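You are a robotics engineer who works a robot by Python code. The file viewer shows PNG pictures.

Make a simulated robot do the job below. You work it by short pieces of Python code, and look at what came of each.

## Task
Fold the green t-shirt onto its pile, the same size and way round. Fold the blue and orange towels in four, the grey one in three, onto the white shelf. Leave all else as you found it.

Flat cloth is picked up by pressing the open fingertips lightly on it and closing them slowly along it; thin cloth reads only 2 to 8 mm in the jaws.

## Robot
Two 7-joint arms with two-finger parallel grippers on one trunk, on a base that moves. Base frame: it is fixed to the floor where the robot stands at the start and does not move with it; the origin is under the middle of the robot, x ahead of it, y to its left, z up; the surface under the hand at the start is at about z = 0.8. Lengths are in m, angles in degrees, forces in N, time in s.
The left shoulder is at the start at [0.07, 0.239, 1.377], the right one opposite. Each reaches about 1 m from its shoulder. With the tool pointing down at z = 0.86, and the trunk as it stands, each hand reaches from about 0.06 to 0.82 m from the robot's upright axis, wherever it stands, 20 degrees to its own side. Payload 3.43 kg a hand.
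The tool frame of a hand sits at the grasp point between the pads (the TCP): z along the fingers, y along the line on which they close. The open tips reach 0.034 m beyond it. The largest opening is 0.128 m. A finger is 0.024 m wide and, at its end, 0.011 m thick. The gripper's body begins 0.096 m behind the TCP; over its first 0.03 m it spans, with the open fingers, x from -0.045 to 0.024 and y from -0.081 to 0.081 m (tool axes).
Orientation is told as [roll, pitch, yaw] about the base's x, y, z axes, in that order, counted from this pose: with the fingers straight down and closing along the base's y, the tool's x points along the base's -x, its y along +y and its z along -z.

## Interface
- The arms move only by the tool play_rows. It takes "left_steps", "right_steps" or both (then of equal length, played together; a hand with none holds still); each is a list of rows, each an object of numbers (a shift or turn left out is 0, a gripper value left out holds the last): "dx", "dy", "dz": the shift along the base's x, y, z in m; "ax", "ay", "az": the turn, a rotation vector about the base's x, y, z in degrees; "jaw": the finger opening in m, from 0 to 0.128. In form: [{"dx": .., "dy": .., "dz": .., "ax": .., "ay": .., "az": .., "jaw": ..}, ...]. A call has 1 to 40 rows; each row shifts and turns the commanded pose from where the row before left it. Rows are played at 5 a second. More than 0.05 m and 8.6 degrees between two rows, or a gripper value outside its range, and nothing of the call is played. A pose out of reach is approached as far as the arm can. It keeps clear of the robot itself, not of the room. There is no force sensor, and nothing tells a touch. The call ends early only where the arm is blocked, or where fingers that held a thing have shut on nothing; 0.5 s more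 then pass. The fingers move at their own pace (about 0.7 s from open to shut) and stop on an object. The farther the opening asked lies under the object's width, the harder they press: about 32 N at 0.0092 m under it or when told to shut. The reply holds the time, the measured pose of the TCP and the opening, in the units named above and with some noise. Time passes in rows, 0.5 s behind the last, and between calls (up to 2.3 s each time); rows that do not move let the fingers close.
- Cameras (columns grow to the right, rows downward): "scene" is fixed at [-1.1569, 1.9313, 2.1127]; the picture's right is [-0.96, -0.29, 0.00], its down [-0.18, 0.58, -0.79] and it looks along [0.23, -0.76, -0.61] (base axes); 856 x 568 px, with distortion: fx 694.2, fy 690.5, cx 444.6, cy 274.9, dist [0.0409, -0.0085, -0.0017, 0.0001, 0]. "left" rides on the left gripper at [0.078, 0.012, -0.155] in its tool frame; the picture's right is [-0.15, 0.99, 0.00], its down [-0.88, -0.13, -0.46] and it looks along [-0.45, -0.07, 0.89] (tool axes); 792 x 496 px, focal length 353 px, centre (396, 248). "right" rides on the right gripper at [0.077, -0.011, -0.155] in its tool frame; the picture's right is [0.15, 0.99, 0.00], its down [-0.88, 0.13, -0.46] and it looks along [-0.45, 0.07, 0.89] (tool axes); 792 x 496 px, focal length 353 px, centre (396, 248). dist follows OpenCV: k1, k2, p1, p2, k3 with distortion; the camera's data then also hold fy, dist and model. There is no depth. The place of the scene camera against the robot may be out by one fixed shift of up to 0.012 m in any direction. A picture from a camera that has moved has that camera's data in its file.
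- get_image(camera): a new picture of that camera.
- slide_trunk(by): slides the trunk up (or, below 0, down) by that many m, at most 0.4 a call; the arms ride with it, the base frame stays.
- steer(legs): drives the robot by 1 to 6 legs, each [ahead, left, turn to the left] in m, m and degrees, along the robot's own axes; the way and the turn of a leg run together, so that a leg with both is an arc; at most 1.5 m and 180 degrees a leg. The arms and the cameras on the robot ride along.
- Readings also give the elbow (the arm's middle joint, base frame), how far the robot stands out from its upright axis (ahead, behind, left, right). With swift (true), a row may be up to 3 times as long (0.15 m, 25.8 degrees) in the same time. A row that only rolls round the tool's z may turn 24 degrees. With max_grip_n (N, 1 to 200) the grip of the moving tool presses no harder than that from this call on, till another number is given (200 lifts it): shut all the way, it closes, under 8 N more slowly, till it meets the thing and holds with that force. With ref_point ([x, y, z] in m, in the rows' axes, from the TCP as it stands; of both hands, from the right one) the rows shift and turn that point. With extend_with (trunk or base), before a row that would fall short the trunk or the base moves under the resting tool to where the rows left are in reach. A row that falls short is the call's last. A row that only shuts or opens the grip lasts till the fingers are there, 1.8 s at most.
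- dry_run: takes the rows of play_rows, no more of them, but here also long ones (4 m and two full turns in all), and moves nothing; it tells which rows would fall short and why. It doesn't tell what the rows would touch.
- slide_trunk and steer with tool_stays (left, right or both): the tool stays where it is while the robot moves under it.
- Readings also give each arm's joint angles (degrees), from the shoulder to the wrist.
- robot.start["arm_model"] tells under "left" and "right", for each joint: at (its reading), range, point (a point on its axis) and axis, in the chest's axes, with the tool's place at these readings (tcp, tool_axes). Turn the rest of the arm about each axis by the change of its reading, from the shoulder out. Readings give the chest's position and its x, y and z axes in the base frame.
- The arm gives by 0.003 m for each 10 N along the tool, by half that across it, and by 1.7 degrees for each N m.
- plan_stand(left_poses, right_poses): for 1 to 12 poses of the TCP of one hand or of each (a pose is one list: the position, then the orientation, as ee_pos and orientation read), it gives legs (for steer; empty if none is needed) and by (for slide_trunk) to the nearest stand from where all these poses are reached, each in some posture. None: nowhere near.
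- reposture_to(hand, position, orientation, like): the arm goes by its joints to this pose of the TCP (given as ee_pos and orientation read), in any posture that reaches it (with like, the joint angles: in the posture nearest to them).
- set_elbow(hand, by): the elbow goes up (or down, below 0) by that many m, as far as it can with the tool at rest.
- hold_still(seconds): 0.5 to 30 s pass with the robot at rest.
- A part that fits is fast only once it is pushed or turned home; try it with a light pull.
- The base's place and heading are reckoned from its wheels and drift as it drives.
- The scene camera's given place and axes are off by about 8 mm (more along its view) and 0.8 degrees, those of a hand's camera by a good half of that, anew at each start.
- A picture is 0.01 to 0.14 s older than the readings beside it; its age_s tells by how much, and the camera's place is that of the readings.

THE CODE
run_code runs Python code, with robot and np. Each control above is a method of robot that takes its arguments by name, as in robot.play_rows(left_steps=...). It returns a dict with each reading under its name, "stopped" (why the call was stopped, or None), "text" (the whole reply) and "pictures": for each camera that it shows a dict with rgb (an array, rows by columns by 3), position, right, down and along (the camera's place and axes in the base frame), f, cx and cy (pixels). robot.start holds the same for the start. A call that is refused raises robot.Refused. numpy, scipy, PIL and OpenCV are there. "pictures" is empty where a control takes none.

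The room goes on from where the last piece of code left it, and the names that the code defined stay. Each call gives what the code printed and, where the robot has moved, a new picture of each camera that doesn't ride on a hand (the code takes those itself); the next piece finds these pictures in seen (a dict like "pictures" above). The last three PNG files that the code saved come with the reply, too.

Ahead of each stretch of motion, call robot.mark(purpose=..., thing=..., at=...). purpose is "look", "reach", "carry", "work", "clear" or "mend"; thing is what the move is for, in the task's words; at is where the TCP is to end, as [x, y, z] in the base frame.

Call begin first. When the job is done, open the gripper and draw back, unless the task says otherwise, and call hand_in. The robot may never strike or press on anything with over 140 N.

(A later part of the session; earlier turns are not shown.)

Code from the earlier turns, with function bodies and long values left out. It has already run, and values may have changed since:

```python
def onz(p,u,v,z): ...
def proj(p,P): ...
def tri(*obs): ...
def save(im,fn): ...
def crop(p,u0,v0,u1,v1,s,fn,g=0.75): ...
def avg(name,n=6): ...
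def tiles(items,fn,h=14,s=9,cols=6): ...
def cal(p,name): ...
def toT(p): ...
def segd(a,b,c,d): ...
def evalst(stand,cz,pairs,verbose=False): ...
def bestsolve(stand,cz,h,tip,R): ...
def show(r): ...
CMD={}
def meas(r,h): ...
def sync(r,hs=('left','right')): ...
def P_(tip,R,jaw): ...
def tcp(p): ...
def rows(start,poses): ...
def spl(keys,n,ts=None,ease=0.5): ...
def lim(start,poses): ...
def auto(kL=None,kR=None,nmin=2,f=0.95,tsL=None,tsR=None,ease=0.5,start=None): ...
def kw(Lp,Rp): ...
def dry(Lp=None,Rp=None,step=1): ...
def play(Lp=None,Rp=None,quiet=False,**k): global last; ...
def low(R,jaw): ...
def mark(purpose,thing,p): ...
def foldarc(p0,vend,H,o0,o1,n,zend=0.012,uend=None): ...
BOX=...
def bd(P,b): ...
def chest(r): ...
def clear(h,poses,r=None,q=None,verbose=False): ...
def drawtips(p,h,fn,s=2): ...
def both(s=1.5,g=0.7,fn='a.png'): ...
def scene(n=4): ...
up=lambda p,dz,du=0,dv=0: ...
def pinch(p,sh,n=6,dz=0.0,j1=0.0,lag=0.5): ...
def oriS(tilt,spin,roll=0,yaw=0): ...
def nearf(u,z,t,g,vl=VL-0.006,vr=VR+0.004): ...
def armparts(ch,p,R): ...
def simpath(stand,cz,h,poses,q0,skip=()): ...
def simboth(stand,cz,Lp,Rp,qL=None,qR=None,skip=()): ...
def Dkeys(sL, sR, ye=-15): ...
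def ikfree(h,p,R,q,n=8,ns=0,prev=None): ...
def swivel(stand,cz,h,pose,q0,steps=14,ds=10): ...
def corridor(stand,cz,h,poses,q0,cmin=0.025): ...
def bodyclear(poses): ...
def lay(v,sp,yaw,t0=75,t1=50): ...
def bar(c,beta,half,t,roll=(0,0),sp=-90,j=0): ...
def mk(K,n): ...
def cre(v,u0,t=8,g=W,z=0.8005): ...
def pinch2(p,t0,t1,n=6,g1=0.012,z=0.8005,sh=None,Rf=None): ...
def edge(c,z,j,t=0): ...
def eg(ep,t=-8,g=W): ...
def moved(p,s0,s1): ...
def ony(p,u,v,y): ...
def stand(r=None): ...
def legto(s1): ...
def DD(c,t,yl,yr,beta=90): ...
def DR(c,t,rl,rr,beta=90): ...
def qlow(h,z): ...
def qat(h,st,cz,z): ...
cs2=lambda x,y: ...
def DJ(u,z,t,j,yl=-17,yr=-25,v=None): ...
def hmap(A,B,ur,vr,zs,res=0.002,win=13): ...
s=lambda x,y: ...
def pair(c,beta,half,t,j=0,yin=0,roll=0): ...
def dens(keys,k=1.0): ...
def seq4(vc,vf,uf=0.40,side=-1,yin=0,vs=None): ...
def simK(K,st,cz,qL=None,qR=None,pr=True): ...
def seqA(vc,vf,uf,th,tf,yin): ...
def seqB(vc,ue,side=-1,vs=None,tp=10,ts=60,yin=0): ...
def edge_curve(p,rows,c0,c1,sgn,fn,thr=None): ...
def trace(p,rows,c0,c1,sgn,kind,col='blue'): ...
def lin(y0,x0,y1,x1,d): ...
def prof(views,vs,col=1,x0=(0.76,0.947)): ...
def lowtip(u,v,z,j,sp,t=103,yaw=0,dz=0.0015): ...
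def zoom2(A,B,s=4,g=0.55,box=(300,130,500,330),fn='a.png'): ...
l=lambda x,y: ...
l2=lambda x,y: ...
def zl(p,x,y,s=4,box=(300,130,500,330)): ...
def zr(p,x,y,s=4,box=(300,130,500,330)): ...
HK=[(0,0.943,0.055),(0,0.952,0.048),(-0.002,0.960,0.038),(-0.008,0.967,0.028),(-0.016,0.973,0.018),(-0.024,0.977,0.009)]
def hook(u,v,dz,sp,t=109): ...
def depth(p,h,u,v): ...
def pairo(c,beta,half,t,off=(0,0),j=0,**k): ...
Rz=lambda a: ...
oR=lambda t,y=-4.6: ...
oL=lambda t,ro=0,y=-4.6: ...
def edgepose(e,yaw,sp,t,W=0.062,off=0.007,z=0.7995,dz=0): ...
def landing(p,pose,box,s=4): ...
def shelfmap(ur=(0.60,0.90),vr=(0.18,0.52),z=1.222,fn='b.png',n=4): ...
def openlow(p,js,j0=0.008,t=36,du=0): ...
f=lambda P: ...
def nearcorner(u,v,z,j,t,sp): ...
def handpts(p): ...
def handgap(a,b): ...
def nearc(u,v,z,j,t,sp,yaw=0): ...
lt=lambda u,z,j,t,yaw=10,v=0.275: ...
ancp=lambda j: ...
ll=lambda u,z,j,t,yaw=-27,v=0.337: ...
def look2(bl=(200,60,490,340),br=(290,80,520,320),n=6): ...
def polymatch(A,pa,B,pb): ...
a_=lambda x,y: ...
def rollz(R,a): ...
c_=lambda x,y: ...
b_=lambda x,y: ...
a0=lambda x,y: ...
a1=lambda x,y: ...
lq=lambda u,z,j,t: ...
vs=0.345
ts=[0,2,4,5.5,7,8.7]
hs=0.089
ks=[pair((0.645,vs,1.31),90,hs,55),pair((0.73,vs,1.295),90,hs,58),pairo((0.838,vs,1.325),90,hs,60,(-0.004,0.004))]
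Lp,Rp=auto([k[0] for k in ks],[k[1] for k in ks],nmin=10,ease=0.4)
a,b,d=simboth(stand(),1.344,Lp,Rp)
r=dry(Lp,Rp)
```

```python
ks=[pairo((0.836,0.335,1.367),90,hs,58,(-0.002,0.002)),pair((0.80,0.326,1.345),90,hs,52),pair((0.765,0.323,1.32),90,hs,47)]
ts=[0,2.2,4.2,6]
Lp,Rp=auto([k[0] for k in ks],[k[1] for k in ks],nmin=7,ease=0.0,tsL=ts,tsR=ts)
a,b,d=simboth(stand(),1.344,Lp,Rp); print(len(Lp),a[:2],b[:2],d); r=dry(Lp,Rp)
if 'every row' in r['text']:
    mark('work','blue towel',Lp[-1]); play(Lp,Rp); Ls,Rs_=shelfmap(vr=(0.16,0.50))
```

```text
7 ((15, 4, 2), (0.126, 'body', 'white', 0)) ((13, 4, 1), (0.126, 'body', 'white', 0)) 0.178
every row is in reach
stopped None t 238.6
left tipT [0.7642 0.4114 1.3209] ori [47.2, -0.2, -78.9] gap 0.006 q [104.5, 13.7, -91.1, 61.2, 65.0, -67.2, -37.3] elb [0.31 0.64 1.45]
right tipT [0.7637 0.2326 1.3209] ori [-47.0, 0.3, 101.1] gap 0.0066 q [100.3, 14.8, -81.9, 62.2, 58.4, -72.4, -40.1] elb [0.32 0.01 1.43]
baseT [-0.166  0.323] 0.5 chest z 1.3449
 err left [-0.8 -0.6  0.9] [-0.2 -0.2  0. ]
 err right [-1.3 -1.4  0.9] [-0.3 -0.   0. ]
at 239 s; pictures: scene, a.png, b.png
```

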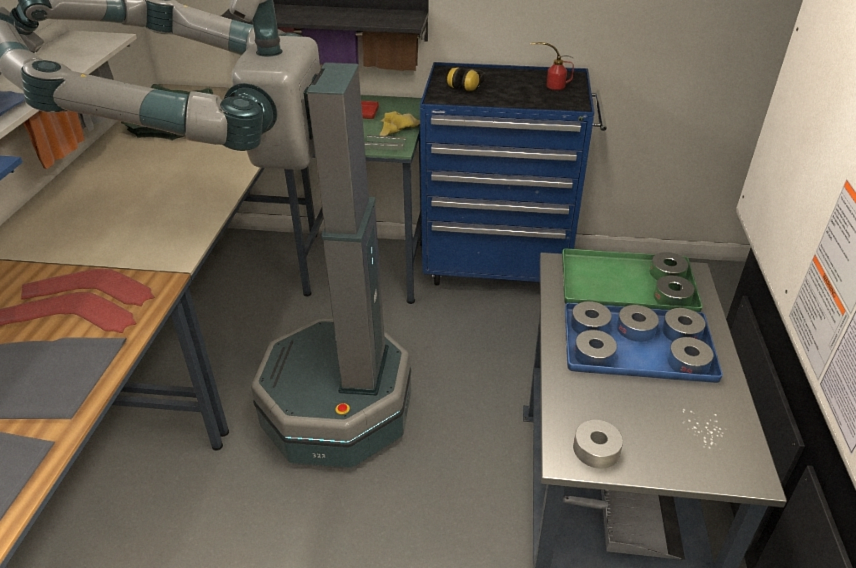

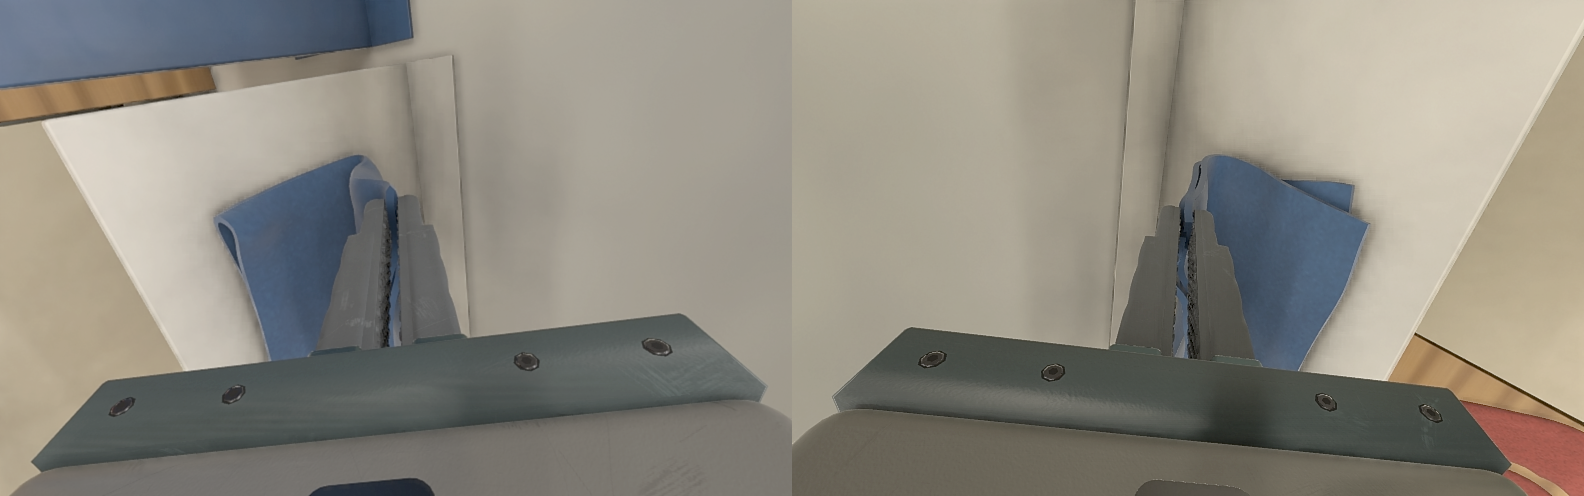

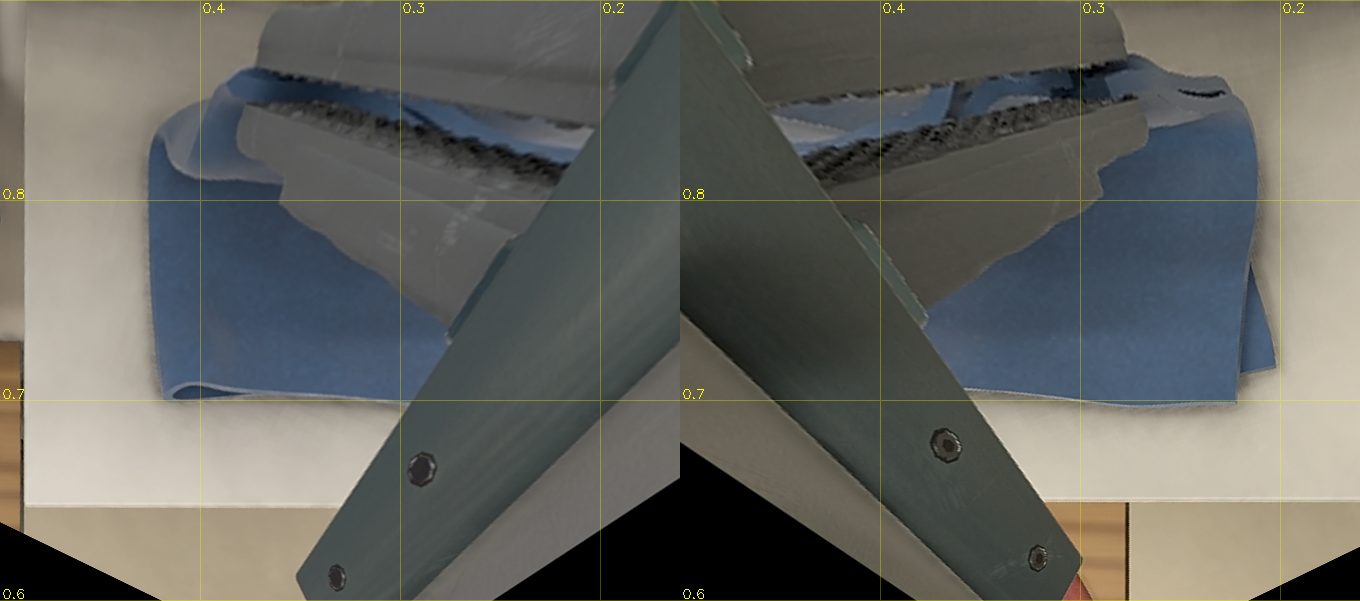

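```python
vs=0.317
ks=[pair((0.735,vs+0.002,1.298),90,hs,48),pair((0.718,vs,1.272),90,hs,50),pair((0.716,vs,1.252),90,hs,52)]
Lp,Rp=auto([k[0] for k in ks],[k[1] for k in ks],nmin=6,ease=0.3)
r=dry(Lp,Rp)
if 'every row' in r['text']:
    mark('work','blue towel',Lp[-1]); play(Lp,Rp); Ls,Rs_=shelfmap(vr=(0.16,0.50)); zoom2(Ls,Rs_,box=(260,110,520,350),s=3,fn='c.png')
```

```text
every row is in reach
stopped None t 240.4
left tipT [0.7147 0.4044 1.2535] ori [52.0, -0.1, -78.9] gap 0.006 q [100.8, 20.4, -95.5, 82.9, 51.4, -67.6, -17.8] elb [0.31 0.69 1.42]
right tipT [0.7143 0.2269 1.2539] ori [-51.8, -0.2, 101.0] gap 0.0066 q [95.2, 23.4, -86.2, 84.6, 47.4, -72.4, -22.9] elb [ 0.31 -0.05  1.38]
baseT [-0.166  0.323] 0.5 chest z 1.3457
 err left [-1.3 -1.6  1.5] [-0.1  0.  -0. ]
 err right [-1.7 -1.1  1.9] [ 0.2  0.2 -0.1]
at 240 s; pictures: scene, a.png, b.png, c.png
```

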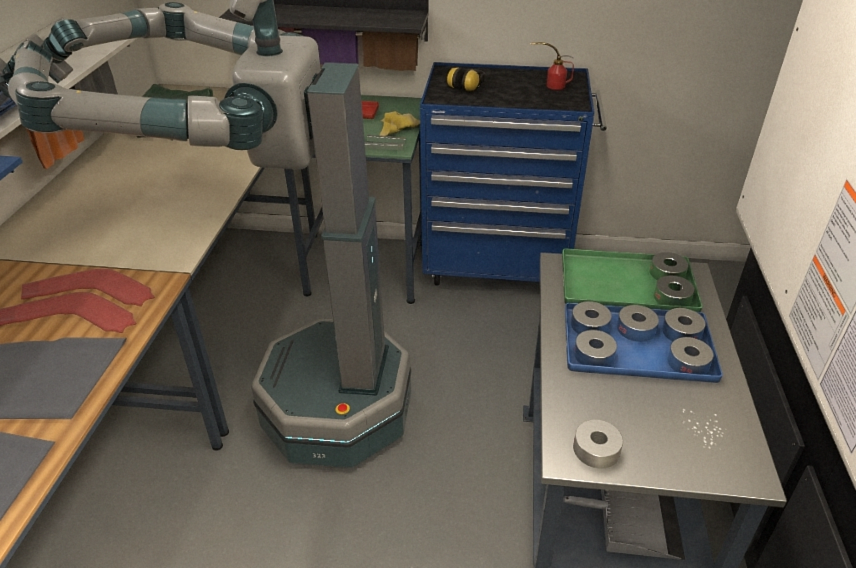

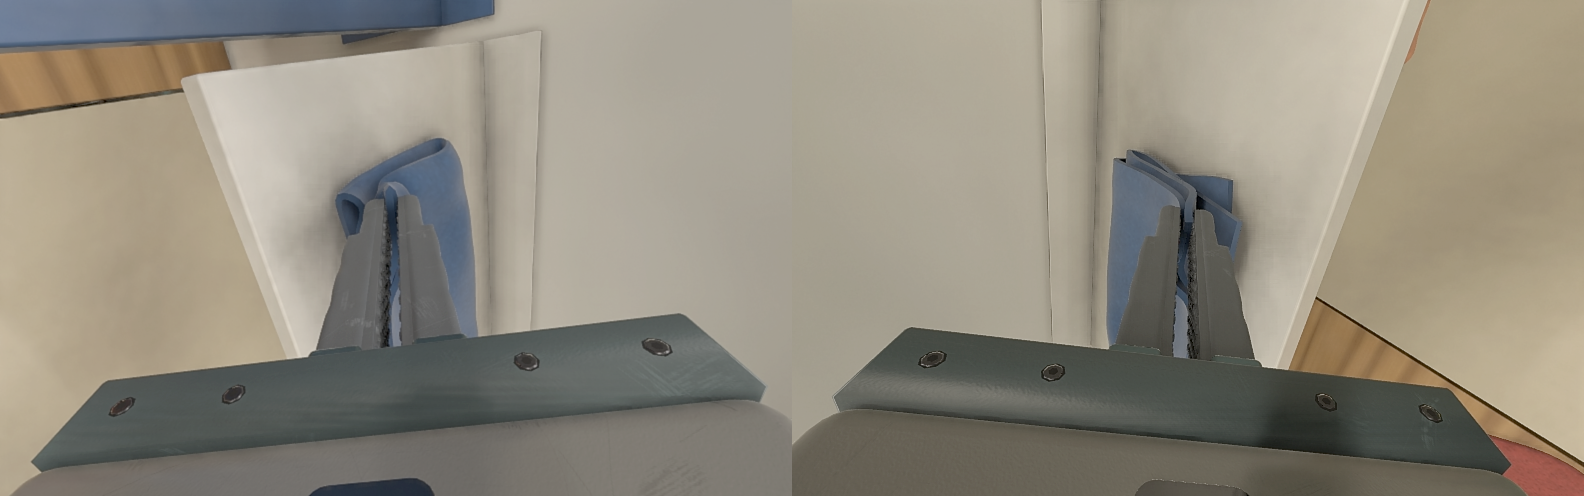

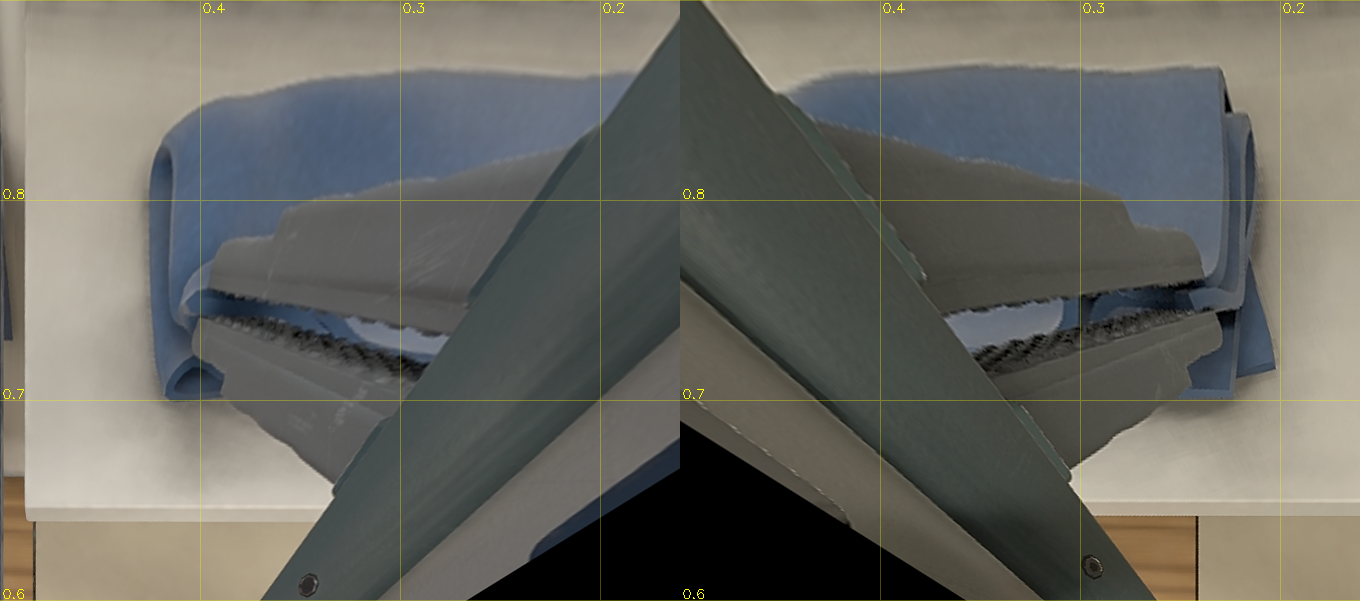

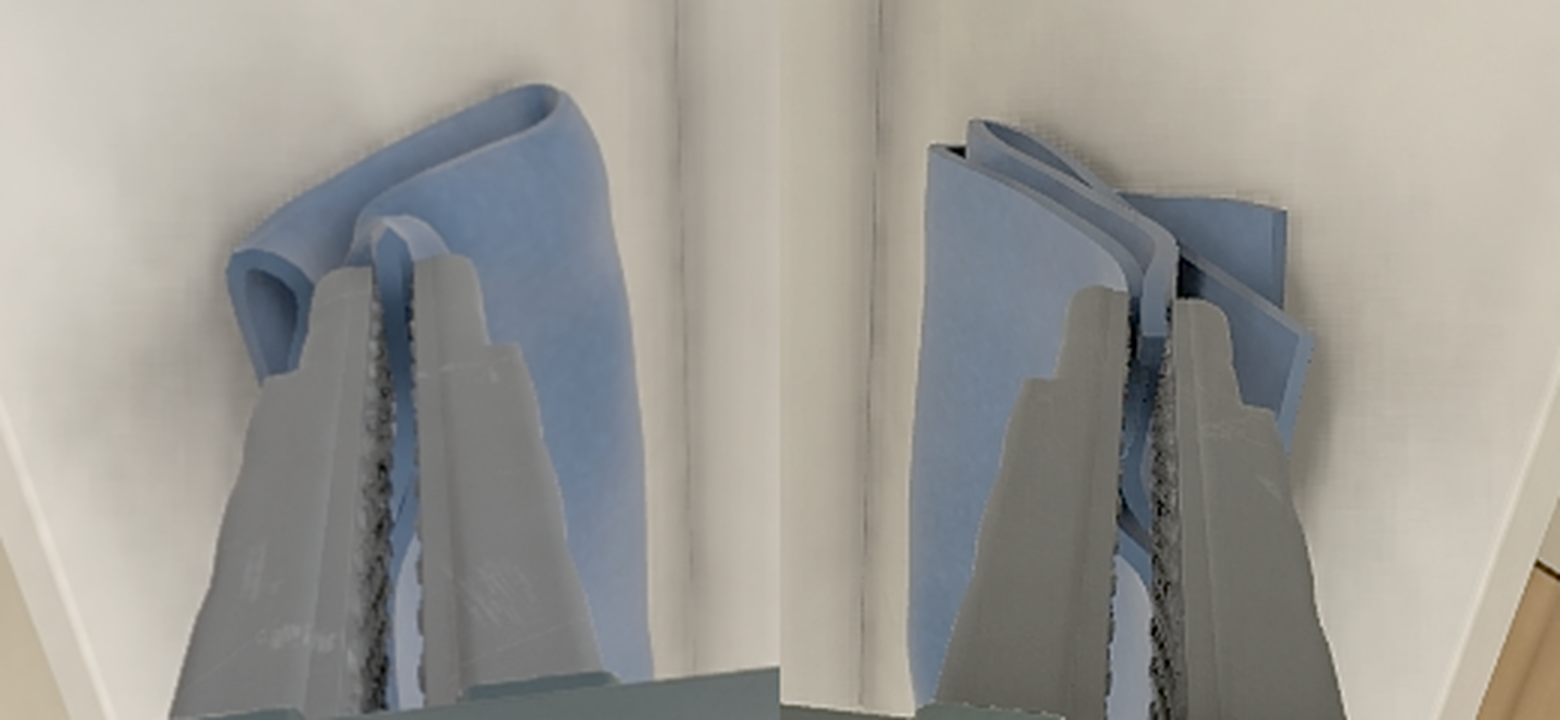

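```python
def release(p,t,j0=0.006):
    c,s=np.cos(np.radians(t)),np.sin(np.radians(t)); o=[]
    for j,du,dz in ((0.022,0,0),(0.036,-0.006,-0.001),(0.045,-0.025,0),(0.045,-0.052,0.008),(0.045,-0.08,0.025)):
        o.append(P_(p[0]+[(j-j0)/2*c+du,0,(j-j0)/2*s+dz],p[1],j))
    return o
Lp=release(CMD['left'],52); Rp=release(CMD['right'],52)
mark('clear','blue towel',Lp[-1]); play(Lp,Rp); Ls,Rs_=shelfmap(vr=(0.16,0.50),z=1.23); zoom2(Ls,Rs_,box=(300,80,560,320),s=3,fn='c.png')
```

```text
stopped None t 242.1
left tipT [0.6472 0.4048 1.2935] ori [52.0, -0.1, -78.9] gap 0.045 q [104.6, 24.4, -93.0, 96.5, 53.1, -76.5, -12.7] elb [0.29 0.71 1.45]
right tipT [0.6465 0.2265 1.2934] ori [-51.9, 0.1, 101.1] gap 0.0446 q [98.4, 27.2, -83.9, 98.2, 49.3, -81.8, -18.0] elb [ 0.3  -0.08  1.41]
baseT [-0.166  0.323] 0.5 chest z 1.3457
 err left [-0.8 -1.2  1.1] [-0.1  0.  -0. ]
 err right [-1.5 -1.5  1.1] [-0.1  0.1 -0. ]
at 242 s; pictures: scene, a.png, b.png, c.png
```

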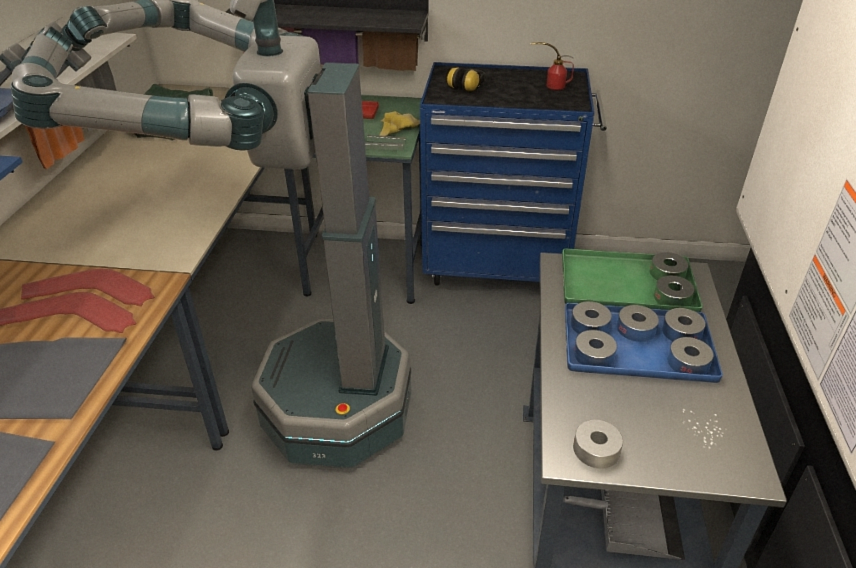

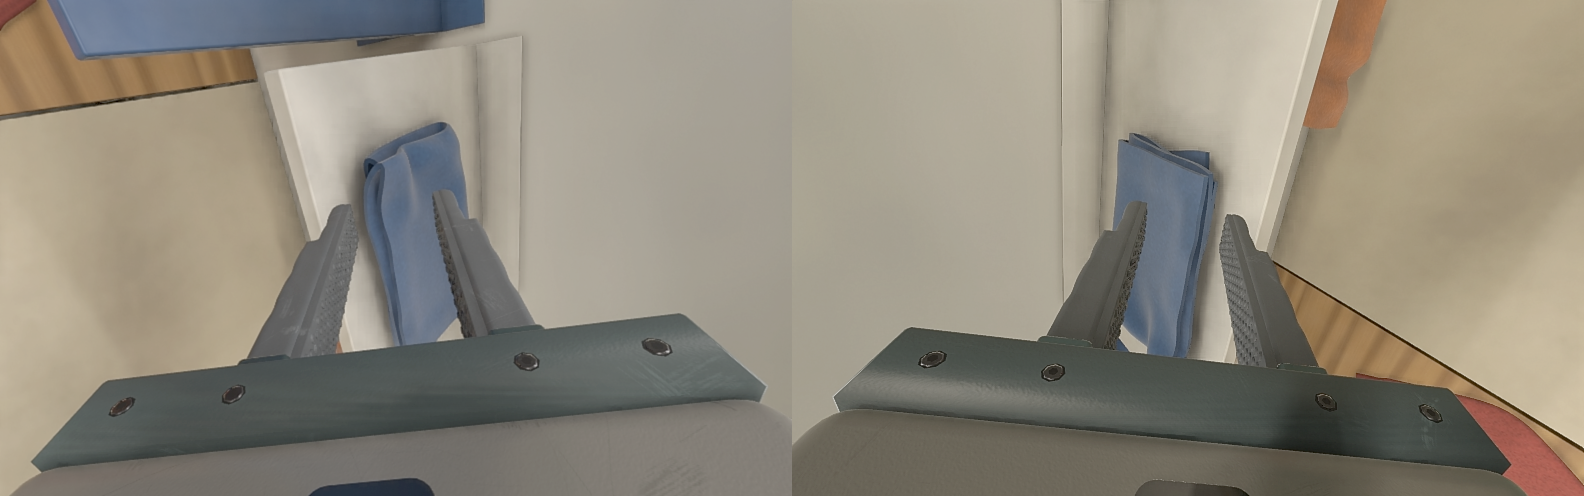

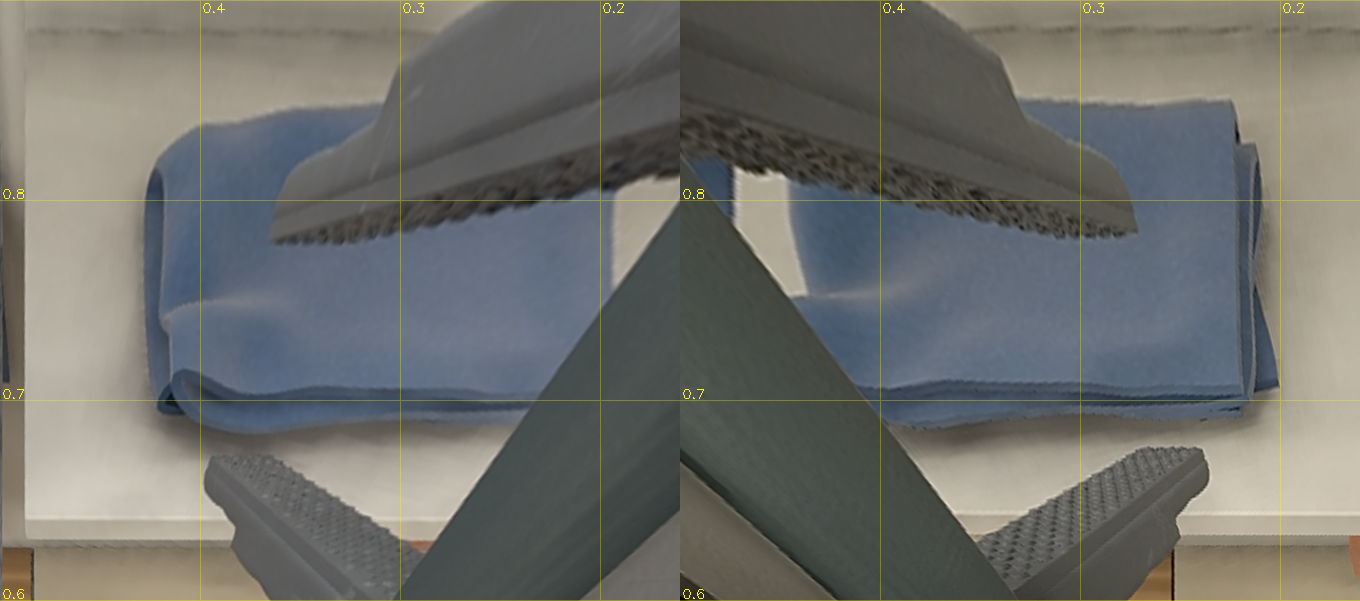

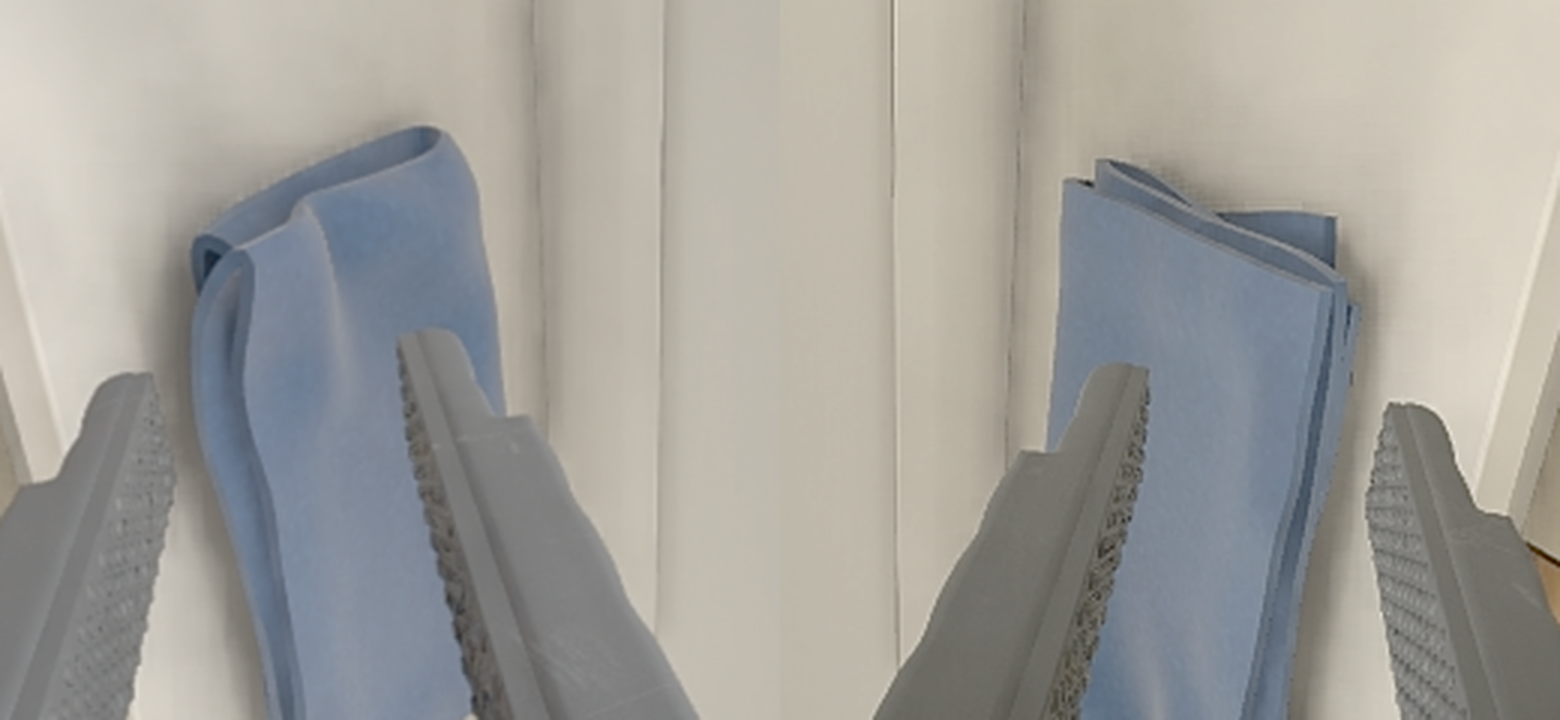

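```python
SO=(-0.165,0.055,0); s0=stand()
k=pair((0.575,s0[1]+0.011,1.26),90,0.108,88,0.045)
Lp,Rp=auto([k[0]],[k[1]],nmin=5,ease=0.4)
a,b,d=simboth(s0,1.346,Lp,Rp); print(len(Lp),a[:2],b[:2],d)
kk=[moved(p,s0,SO) for p in k]
for dz in (0,-0.08,-0.16,-0.25):
    a2,b2,_=simboth(SO,1.346+dz,[up(kk[0],dz)],[up(kk[1],dz)],a[3][-1],b[3][-1]); print(dz,a2[1],b2[1])
r=dry(Lp,Rp)
if 'every row' in r['text']:
    mark('reach','orange towel',up(kk[0],-0.25)); play(Lp,Rp,quiet=True)
    last=robot.steer(legs=[legto(SO)]); sync(last)
    Lh,Rh=both(fn='b.png')
    last=robot.slide_trunk(by=-0.25); sync(last); show(last)
    Lo=toT(cal(avg('left',6),'left')); Ro=toT(cal(avg('right',6),'right'))
    save((255*(np.hstack([Lo['rgb'],Ro['rgb']])/255.)**0.7).astype(np.uint8),'a.png')
```

```text
6 ((22, 4, 5), (0.113, 'hand', 'blue', 5)) ((22, 4, 5), (0.157, 'hand', 'white', 0)) 0.183
0 (0.178, 'hand', 'white', 0) (0.18, 'hand', 'white', 0)
-0.08 (0.174, 'hand', 'white', 0) (0.175, 'hand', 'white', 0)
-0.16 (0.191, 'hand', 'white', 0) (0.193, 'hand', 'white', 0)
-0.25 (0.134, 'body', 'table', 0) (0.134, 'body', 'table', 0)
every row is in reach
stopped None t 250.6
left tipT [0.5762 0.1703 1.0122] ori [88.1, -0.1, -79.2] gap 0.045 q [93.4, 32.4, -105.5, 124.5, -3.4, -91.7, 13.1] elb [0.28 0.5  1.1 ]
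right tipT [ 0.5759 -0.0465  1.0121] ori [-88.0, 0.0, 100.6] gap 0.0446 q [86.5, 31.9, -96.9, 123.9, -5.4, -92.8, 5.6] elb [ 0.28 -0.38  1.06]
baseT [-0.163  0.055] -0.1 chest z 1.0878
at 251 s; pictures: scene, b.png, a.png
```

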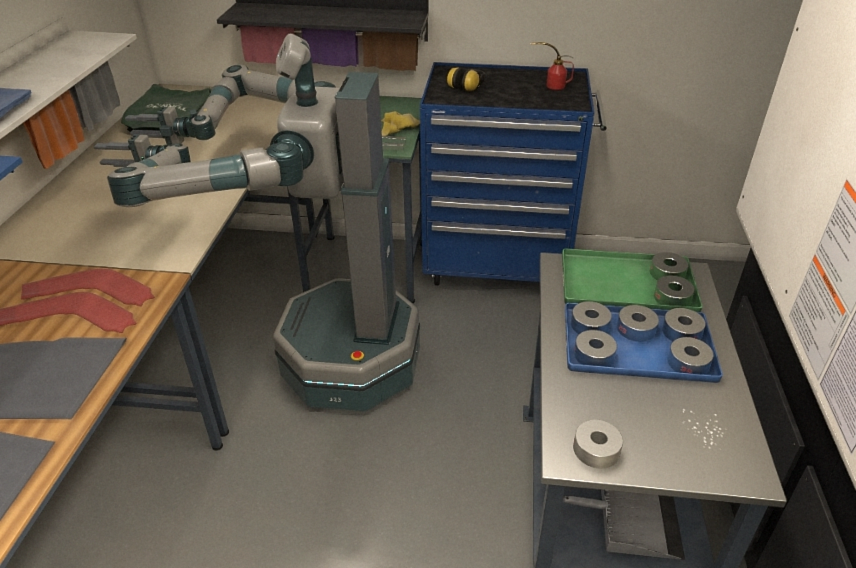

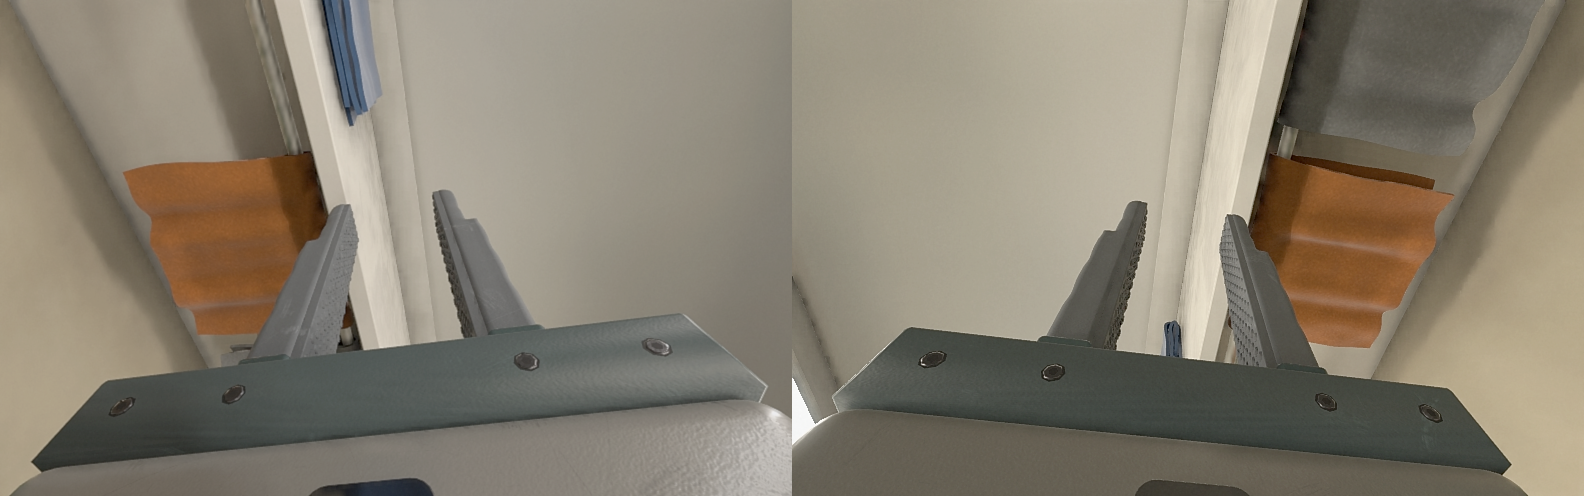

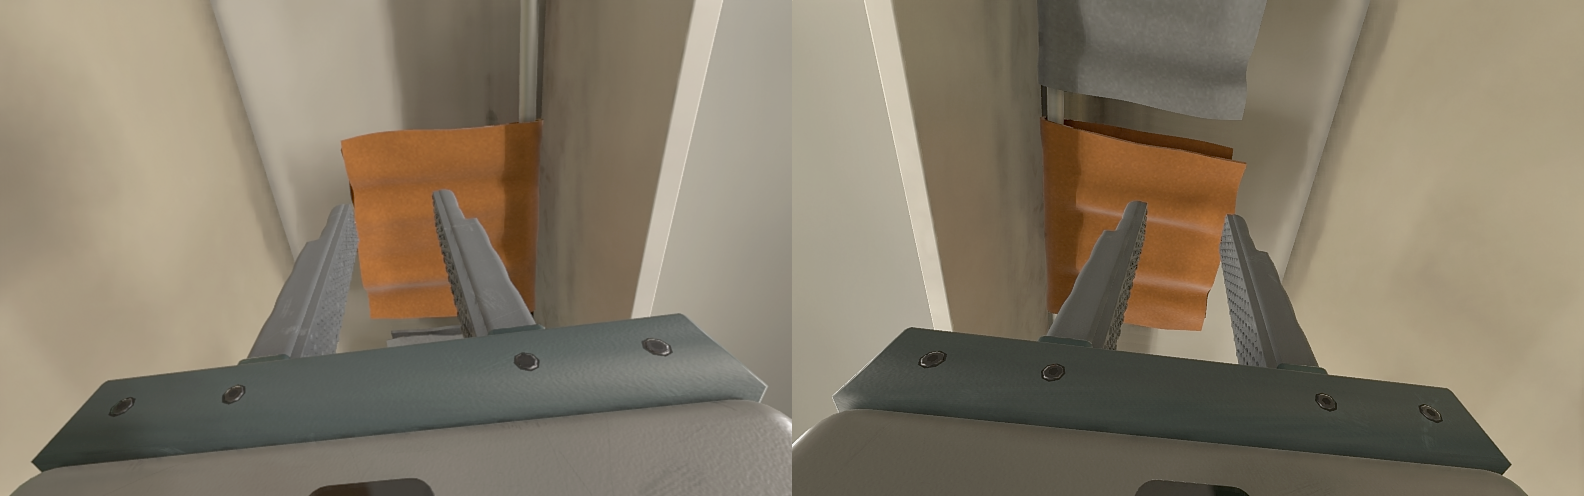

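```python
tiles([(Lh,123,172,'Lh +v'),(Lo,341,141,'Lo +v'),(Rh,579,347,'Rh +v'),(Ro,409,330,'Ro +v'),(Lh,197,335,'Lh -v'),(Lo,370,318,'Lo -v'),(Rh,661,196,'Rh -v'),(Ro,454,163,'Ro -v'),(Rh,642,181,'Rh rear'),(Ro,440,148,'Ro rear'),(Lo,351,188,'Lo peek'),(Ro,414,300,'Ro peek')],'a.png',h=14,s=9,cols=6)
crop(Lh,300,0,410,140,7,'b.png',0.6)
```

```text
at 251 s; pictures: a.png, b.png
```

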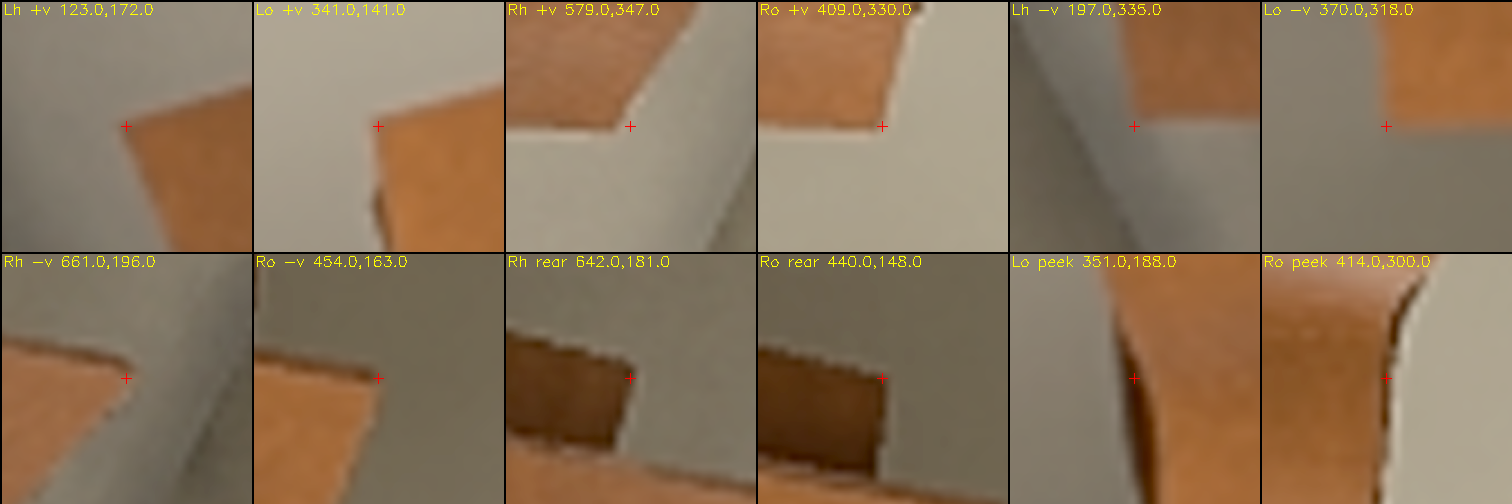

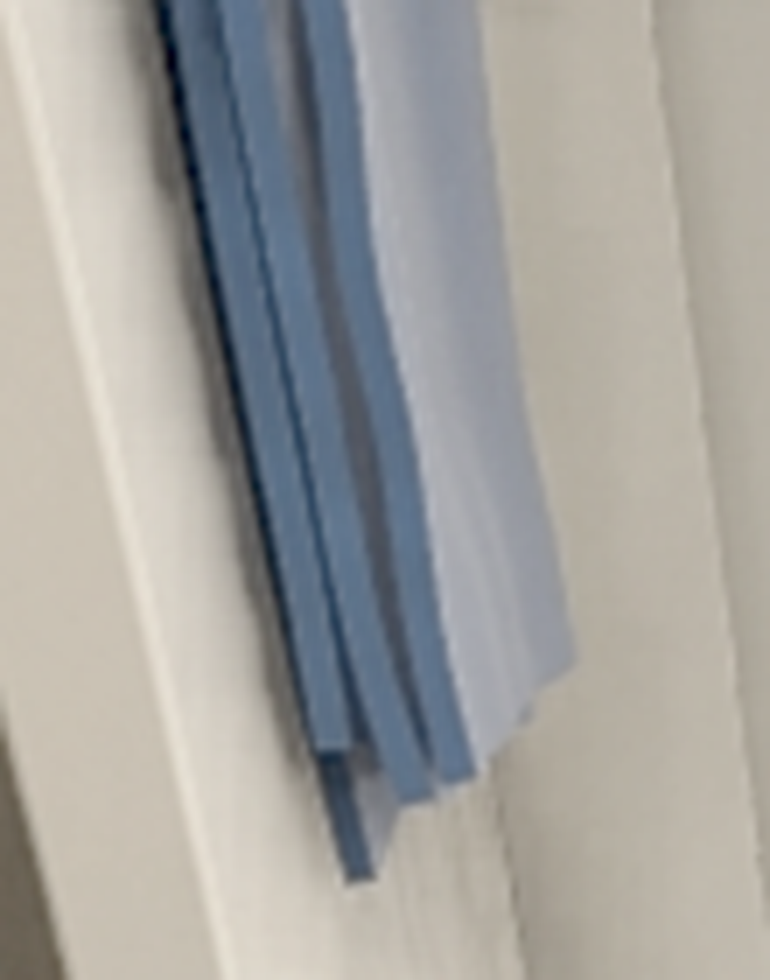

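```python
print('front +v',tri((Lh,122.3,172),(Lo,340.3,140.5),(Rh,577.3,347.3),(Ro,409,330.3)))
print('front -v',tri((Lh,197,334.3),(Lo,370,318.3),(Rh,661.5,195.5),(Ro,454,163)))
print('rear -v',tri((Rh,642.5,180.2),(Ro,440.5,148.2)))
print('earlier front +v (0.7676,0.1846,0.9519) rear (0.7821,0.1731,0.947)'); print(ony(Lo,340.6,149,0.1731-0.001),proj(Lo,[[0.7821,0.1731,0.947]]))
def trace2(p,rows,c0,c1,sgn):
    im=p['rgb'].astype(float); out=[]
    for y in rows:
        xs=np.arange(c0(y),c1(y)) if sgn>0 else np.arange(c1(y),c0(y),-1); px=im[y,xs]; f=(px[:,0]-px[:,2])/(px.sum(1)+1)
        th=(f[:2].mean()+f[-2:].mean())/2; i=np.argmax(f>th)
        if i>0: out.append((y,xs[i-1]+(xs[i]-xs[i-1])*(th-f[i-1])/(f[i]-f[i-1]),np.nan))
    return np.array(out)
c1=trace2(Lh,range(175,333),lin(172,123,335,197,-14),lin(172,123,335,197,22),1)
c2=trace2(Rh,range(199,345),lin(196,661,347,577,-20),lin(196,661,347,577,18),-1)
for v in np.arange(-0.05,0.19,0.01):
    z=np.interp(v,[-0.05,0.185],[0.944,0.951]); o=[]
    for p,c in((Lh,c1),(Rh,c2)):
        P=np.array([onz(p,x,y,z) for y,x,_ in c]); k=np.argmin(abs(P[:,1]-v)); o.append(P[k,0].round(4))
    print(round(v,2),o)
```

```text
front +v (array([0.765 , 0.1838, 0.952 ]), [0.0011, 0.0015, 0.0022, 0.0002])
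front -v (array([ 0.762 , -0.0485,  0.942 ]), [0.0013, 0.0025, 0.0032, 0.0005])
rear -v (array([ 0.7885, -0.0571,  0.9551]), [0.0003, 0.0003])
earlier front +v (0.7676,0.1846,0.9519) rear (0.7821,0.1731,0.947)
[0.78052066 0.1721     0.94555647] [[341.91094082 147.55253333]]
-0.05 [np.float64(0.7598), np.float64(0.7654)]
-0.04 [np.float64(0.7614), np.float64(0.7659)]
-0.03 [np.float64(0.7651), np.float64(0.7694)]
-0.02 [np.float64(0.7681), np.float64(0.7725)]
-0.01 [np.float64(0.767), np.float64(0.7708)]
0.0 [np.float64(0.7538), np.float64(0.7632)]
0.01 [np.float64(0.749), np.float64(0.7547)]
0.02 [np.float64(0.7491), np.float64(0.7533)]
0.03 [np.float64(0.7515), np.float64(0.7553)]
0.04 [np.float64(0.7548), np.float64(0.7593)]
0.05 [np.float64(0.7553), np.float64(0.7601)]
0.06 [np.float64(0.7556), np.float64(0.76)]
0.07 [np.float64(0.7566), np.float64(0.7606)]
0.08 [np.float64(0.7562), np.float64(0.761)]
0.09 [np.float64(0.7547), np.float64(0.7604)]
0.1 [np.float64(0.7555), np.float64(0.7586)]
0.11 [np.float64(0.7629), np.float64(0.7621)]
0.12 [np.float64(0.7723), np.float64(0.7725)]
0.13 [np.float64(0.7723), np.float64(0.7783)]
0.14 [np.float64(0.7654), np.float64(0.7749)]
0.15 [np.float64(0.7625), np.float64(0.7678)]
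0.16 [np.float64(0.7627), np.float64(0.7667)]
0.17 [np.float64(0.7642), np.float64(0.7678)]
0.18 [np.float64(0.7648), np.float64(0.7692)]
at 251 s; pictures: none, as the robot has not moved
```

```python
BOX['wtow']=([0.74,-0.345,0.935],[0.80,0.19,1.16])
aL=lowtip(0.777,0.177,0.9455,0.058,-90,109,-12); aR=lowtip(0.780,-0.039,0.9365,0.06,90,108,0)
mL=lowtip(0.70,0.180,0.943,0.056,-90,104,-9); mR=lowtip(0.70,-0.040,0.936,0.056,90,104,0)
ts=[0,3.2,5.5]
Lp,Rp=auto([mL,aL],[mR,aR],nmin=8,tsL=ts,tsR=ts,ease=0.6)
a,b,d=simboth(stand(),1.088,Lp,Rp); print(len(Lp),a[:2],b[:2],d,bodyclear(Lp),bodyclear(Rp)); r=dry(Lp,Rp)
if 'every row' in r['text']:
    mark('reach','orange towel',aL); play(Lp,Rp)
    Lo3=toT(cal(avg('left',4),'left')); Ro3=toT(cal(avg('right',4),'right')); zoom2(Lo3,Ro3)
    print(((proj(Lo3,[[0.765,0.1838,0.952],[0.781,0.173,0.9465]])-[300,130]+.5)*4).round(),((proj(Ro3,[[0.762,-0.0485,0.942],[0.7885,-0.0571,0.9551]])-[292,130]+.5)*4+[800,0]).round())
```

```text
8 ((24, 4, 0), (0.031, 'fore', 'table', 7)) ((25, 4, 0), (0.028, 'fore', 'table', 7)) 0.219 (0.027, 'upper', 'table') (0.023, 'upper', 'table')
every row is in reach
stopped None t 253.4
left tipT [0.7679 0.1786 0.9742] ori [108.8, 0.0, -91.0] gap 0.0572 q [82.8, 25.7, -109.9, 76.6, -45.3, -58.1, 45.9] elb [0.3  0.46 1.03]
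right tipT [ 0.7699 -0.0398  0.9652] ori [-108.0, -0.1, 101.1] gap 0.0586 q [78.1, 18.8, -102.3, 73.8, -36.7, -67.2, 30.3] elb [ 0.31 -0.29  1.  ]
baseT [-0.163  0.055] -0.1 chest z 1.0885
 err left [ 0.2 -0.3 -0.3] [ 0.   0.2 -0.1]
 err right [-0.8 -0.8 -1.3] [ 0.1 -0.  -0. ]
[[233. 353.]
 [180. 368.]] [[1369.  385.]
 [1334.  252.]]
at 253 s; pictures: scene, a.png
```

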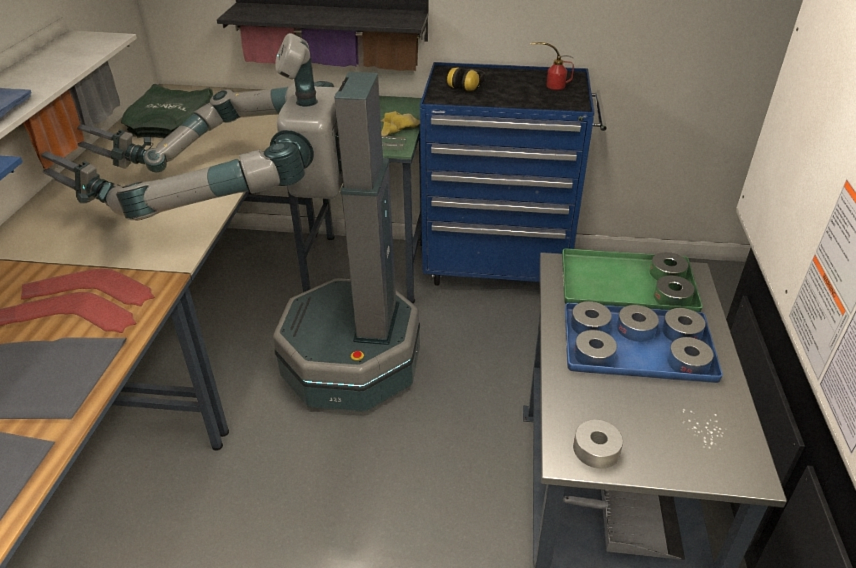

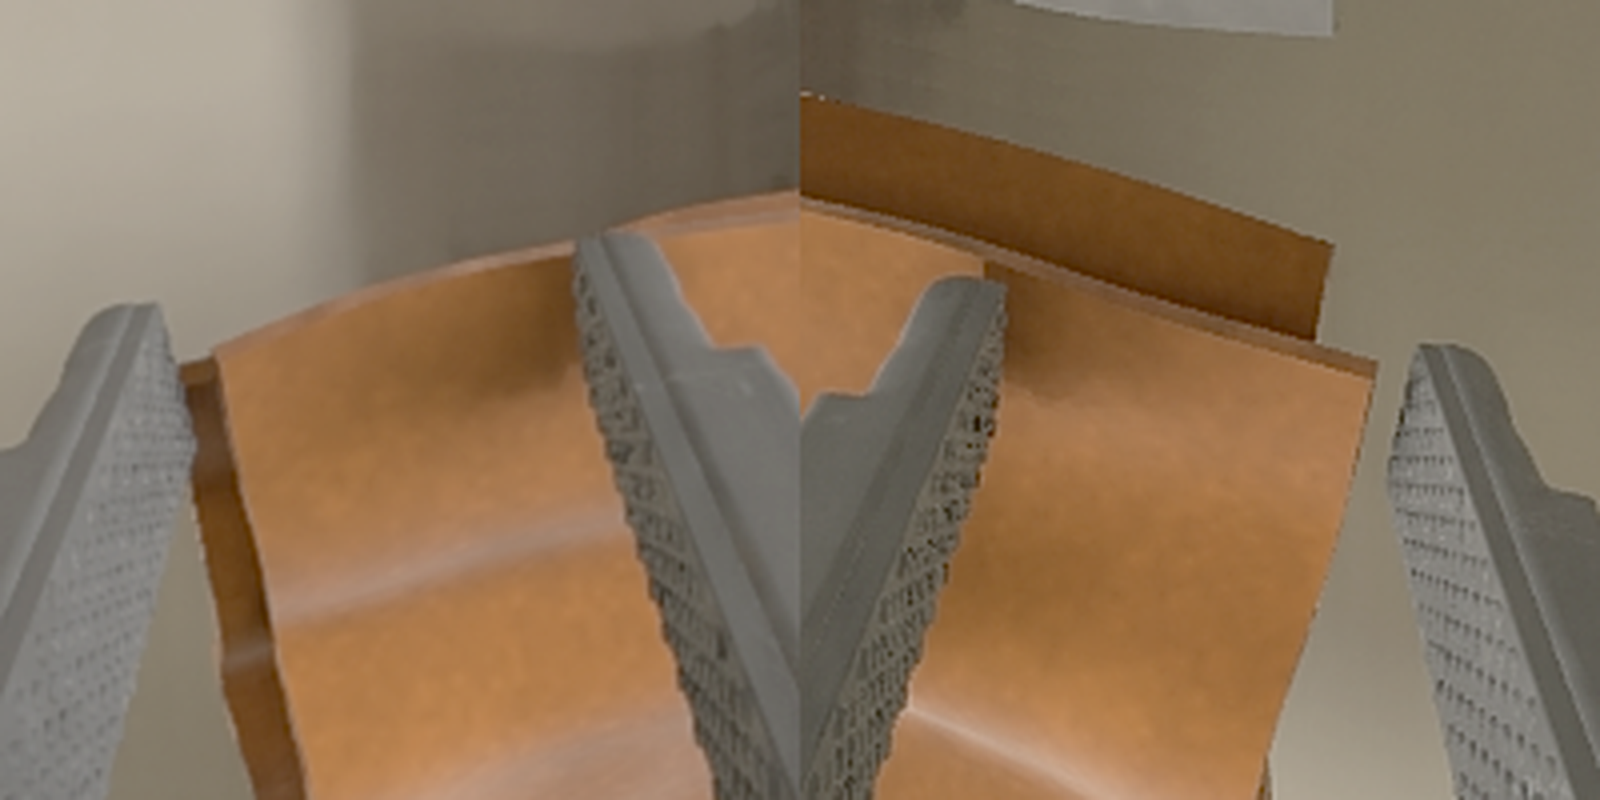

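```python
def hook(u,v,dz,sp,t=109,yaw=0):
    o=[lowtip(u+du,v,z+dz,j,sp,t,yaw) for du,z,j in HK[1:]]; return o+[P_(o[-1][0],o[-1][1],0)]
Lp=hook(0.7785,0.177,0.003,-90,109,-12); Rp=hook(0.783,-0.039,-0.006,90,109)
print(lim(CMD['left'],Lp),lim(CMD['right'],Rp)); mark('reach','orange towel',Lp[-1]); play(Lp,Rp)
Lc,Rc=both(fn='b.png'); zoom2(Lc,Rc,box=(300,130,500,330))
```

```text
(np.float64(0.1315791232970905), np.float64(2.79524512538514e-16)) (np.float64(0.13079820206334716), np.float64(0.1162790697674415))
stopped None t 259.9
left tipT [0.7534 0.1766 0.9852] ori [109.0, 0.0, -91.0] gap 0.0028 q [83.3, 27.2, -109.0, 80.9, -44.1, -59.5, 42.8] elb [0.3  0.47 1.03]
right tipT [ 0.7569 -0.0396  0.975 ] ori [-108.8, 0.2, 101.1] gap 0.0028 q [78.2, 20.2, -101.8, 77.4, -37.1, -69.0, 28.3] elb [ 0.31 -0.3   1.  ]
baseT [-0.163  0.055] -0.1 chest z 1.0885
 err left [ 0.4 -0.7 -0.6] [ 0.  -0.  -0.1]
 err right [-0.6 -0.6 -1.8] [-0.2  0.2 -0. ]
at 260 s; pictures: scene, b.png, a.png
```

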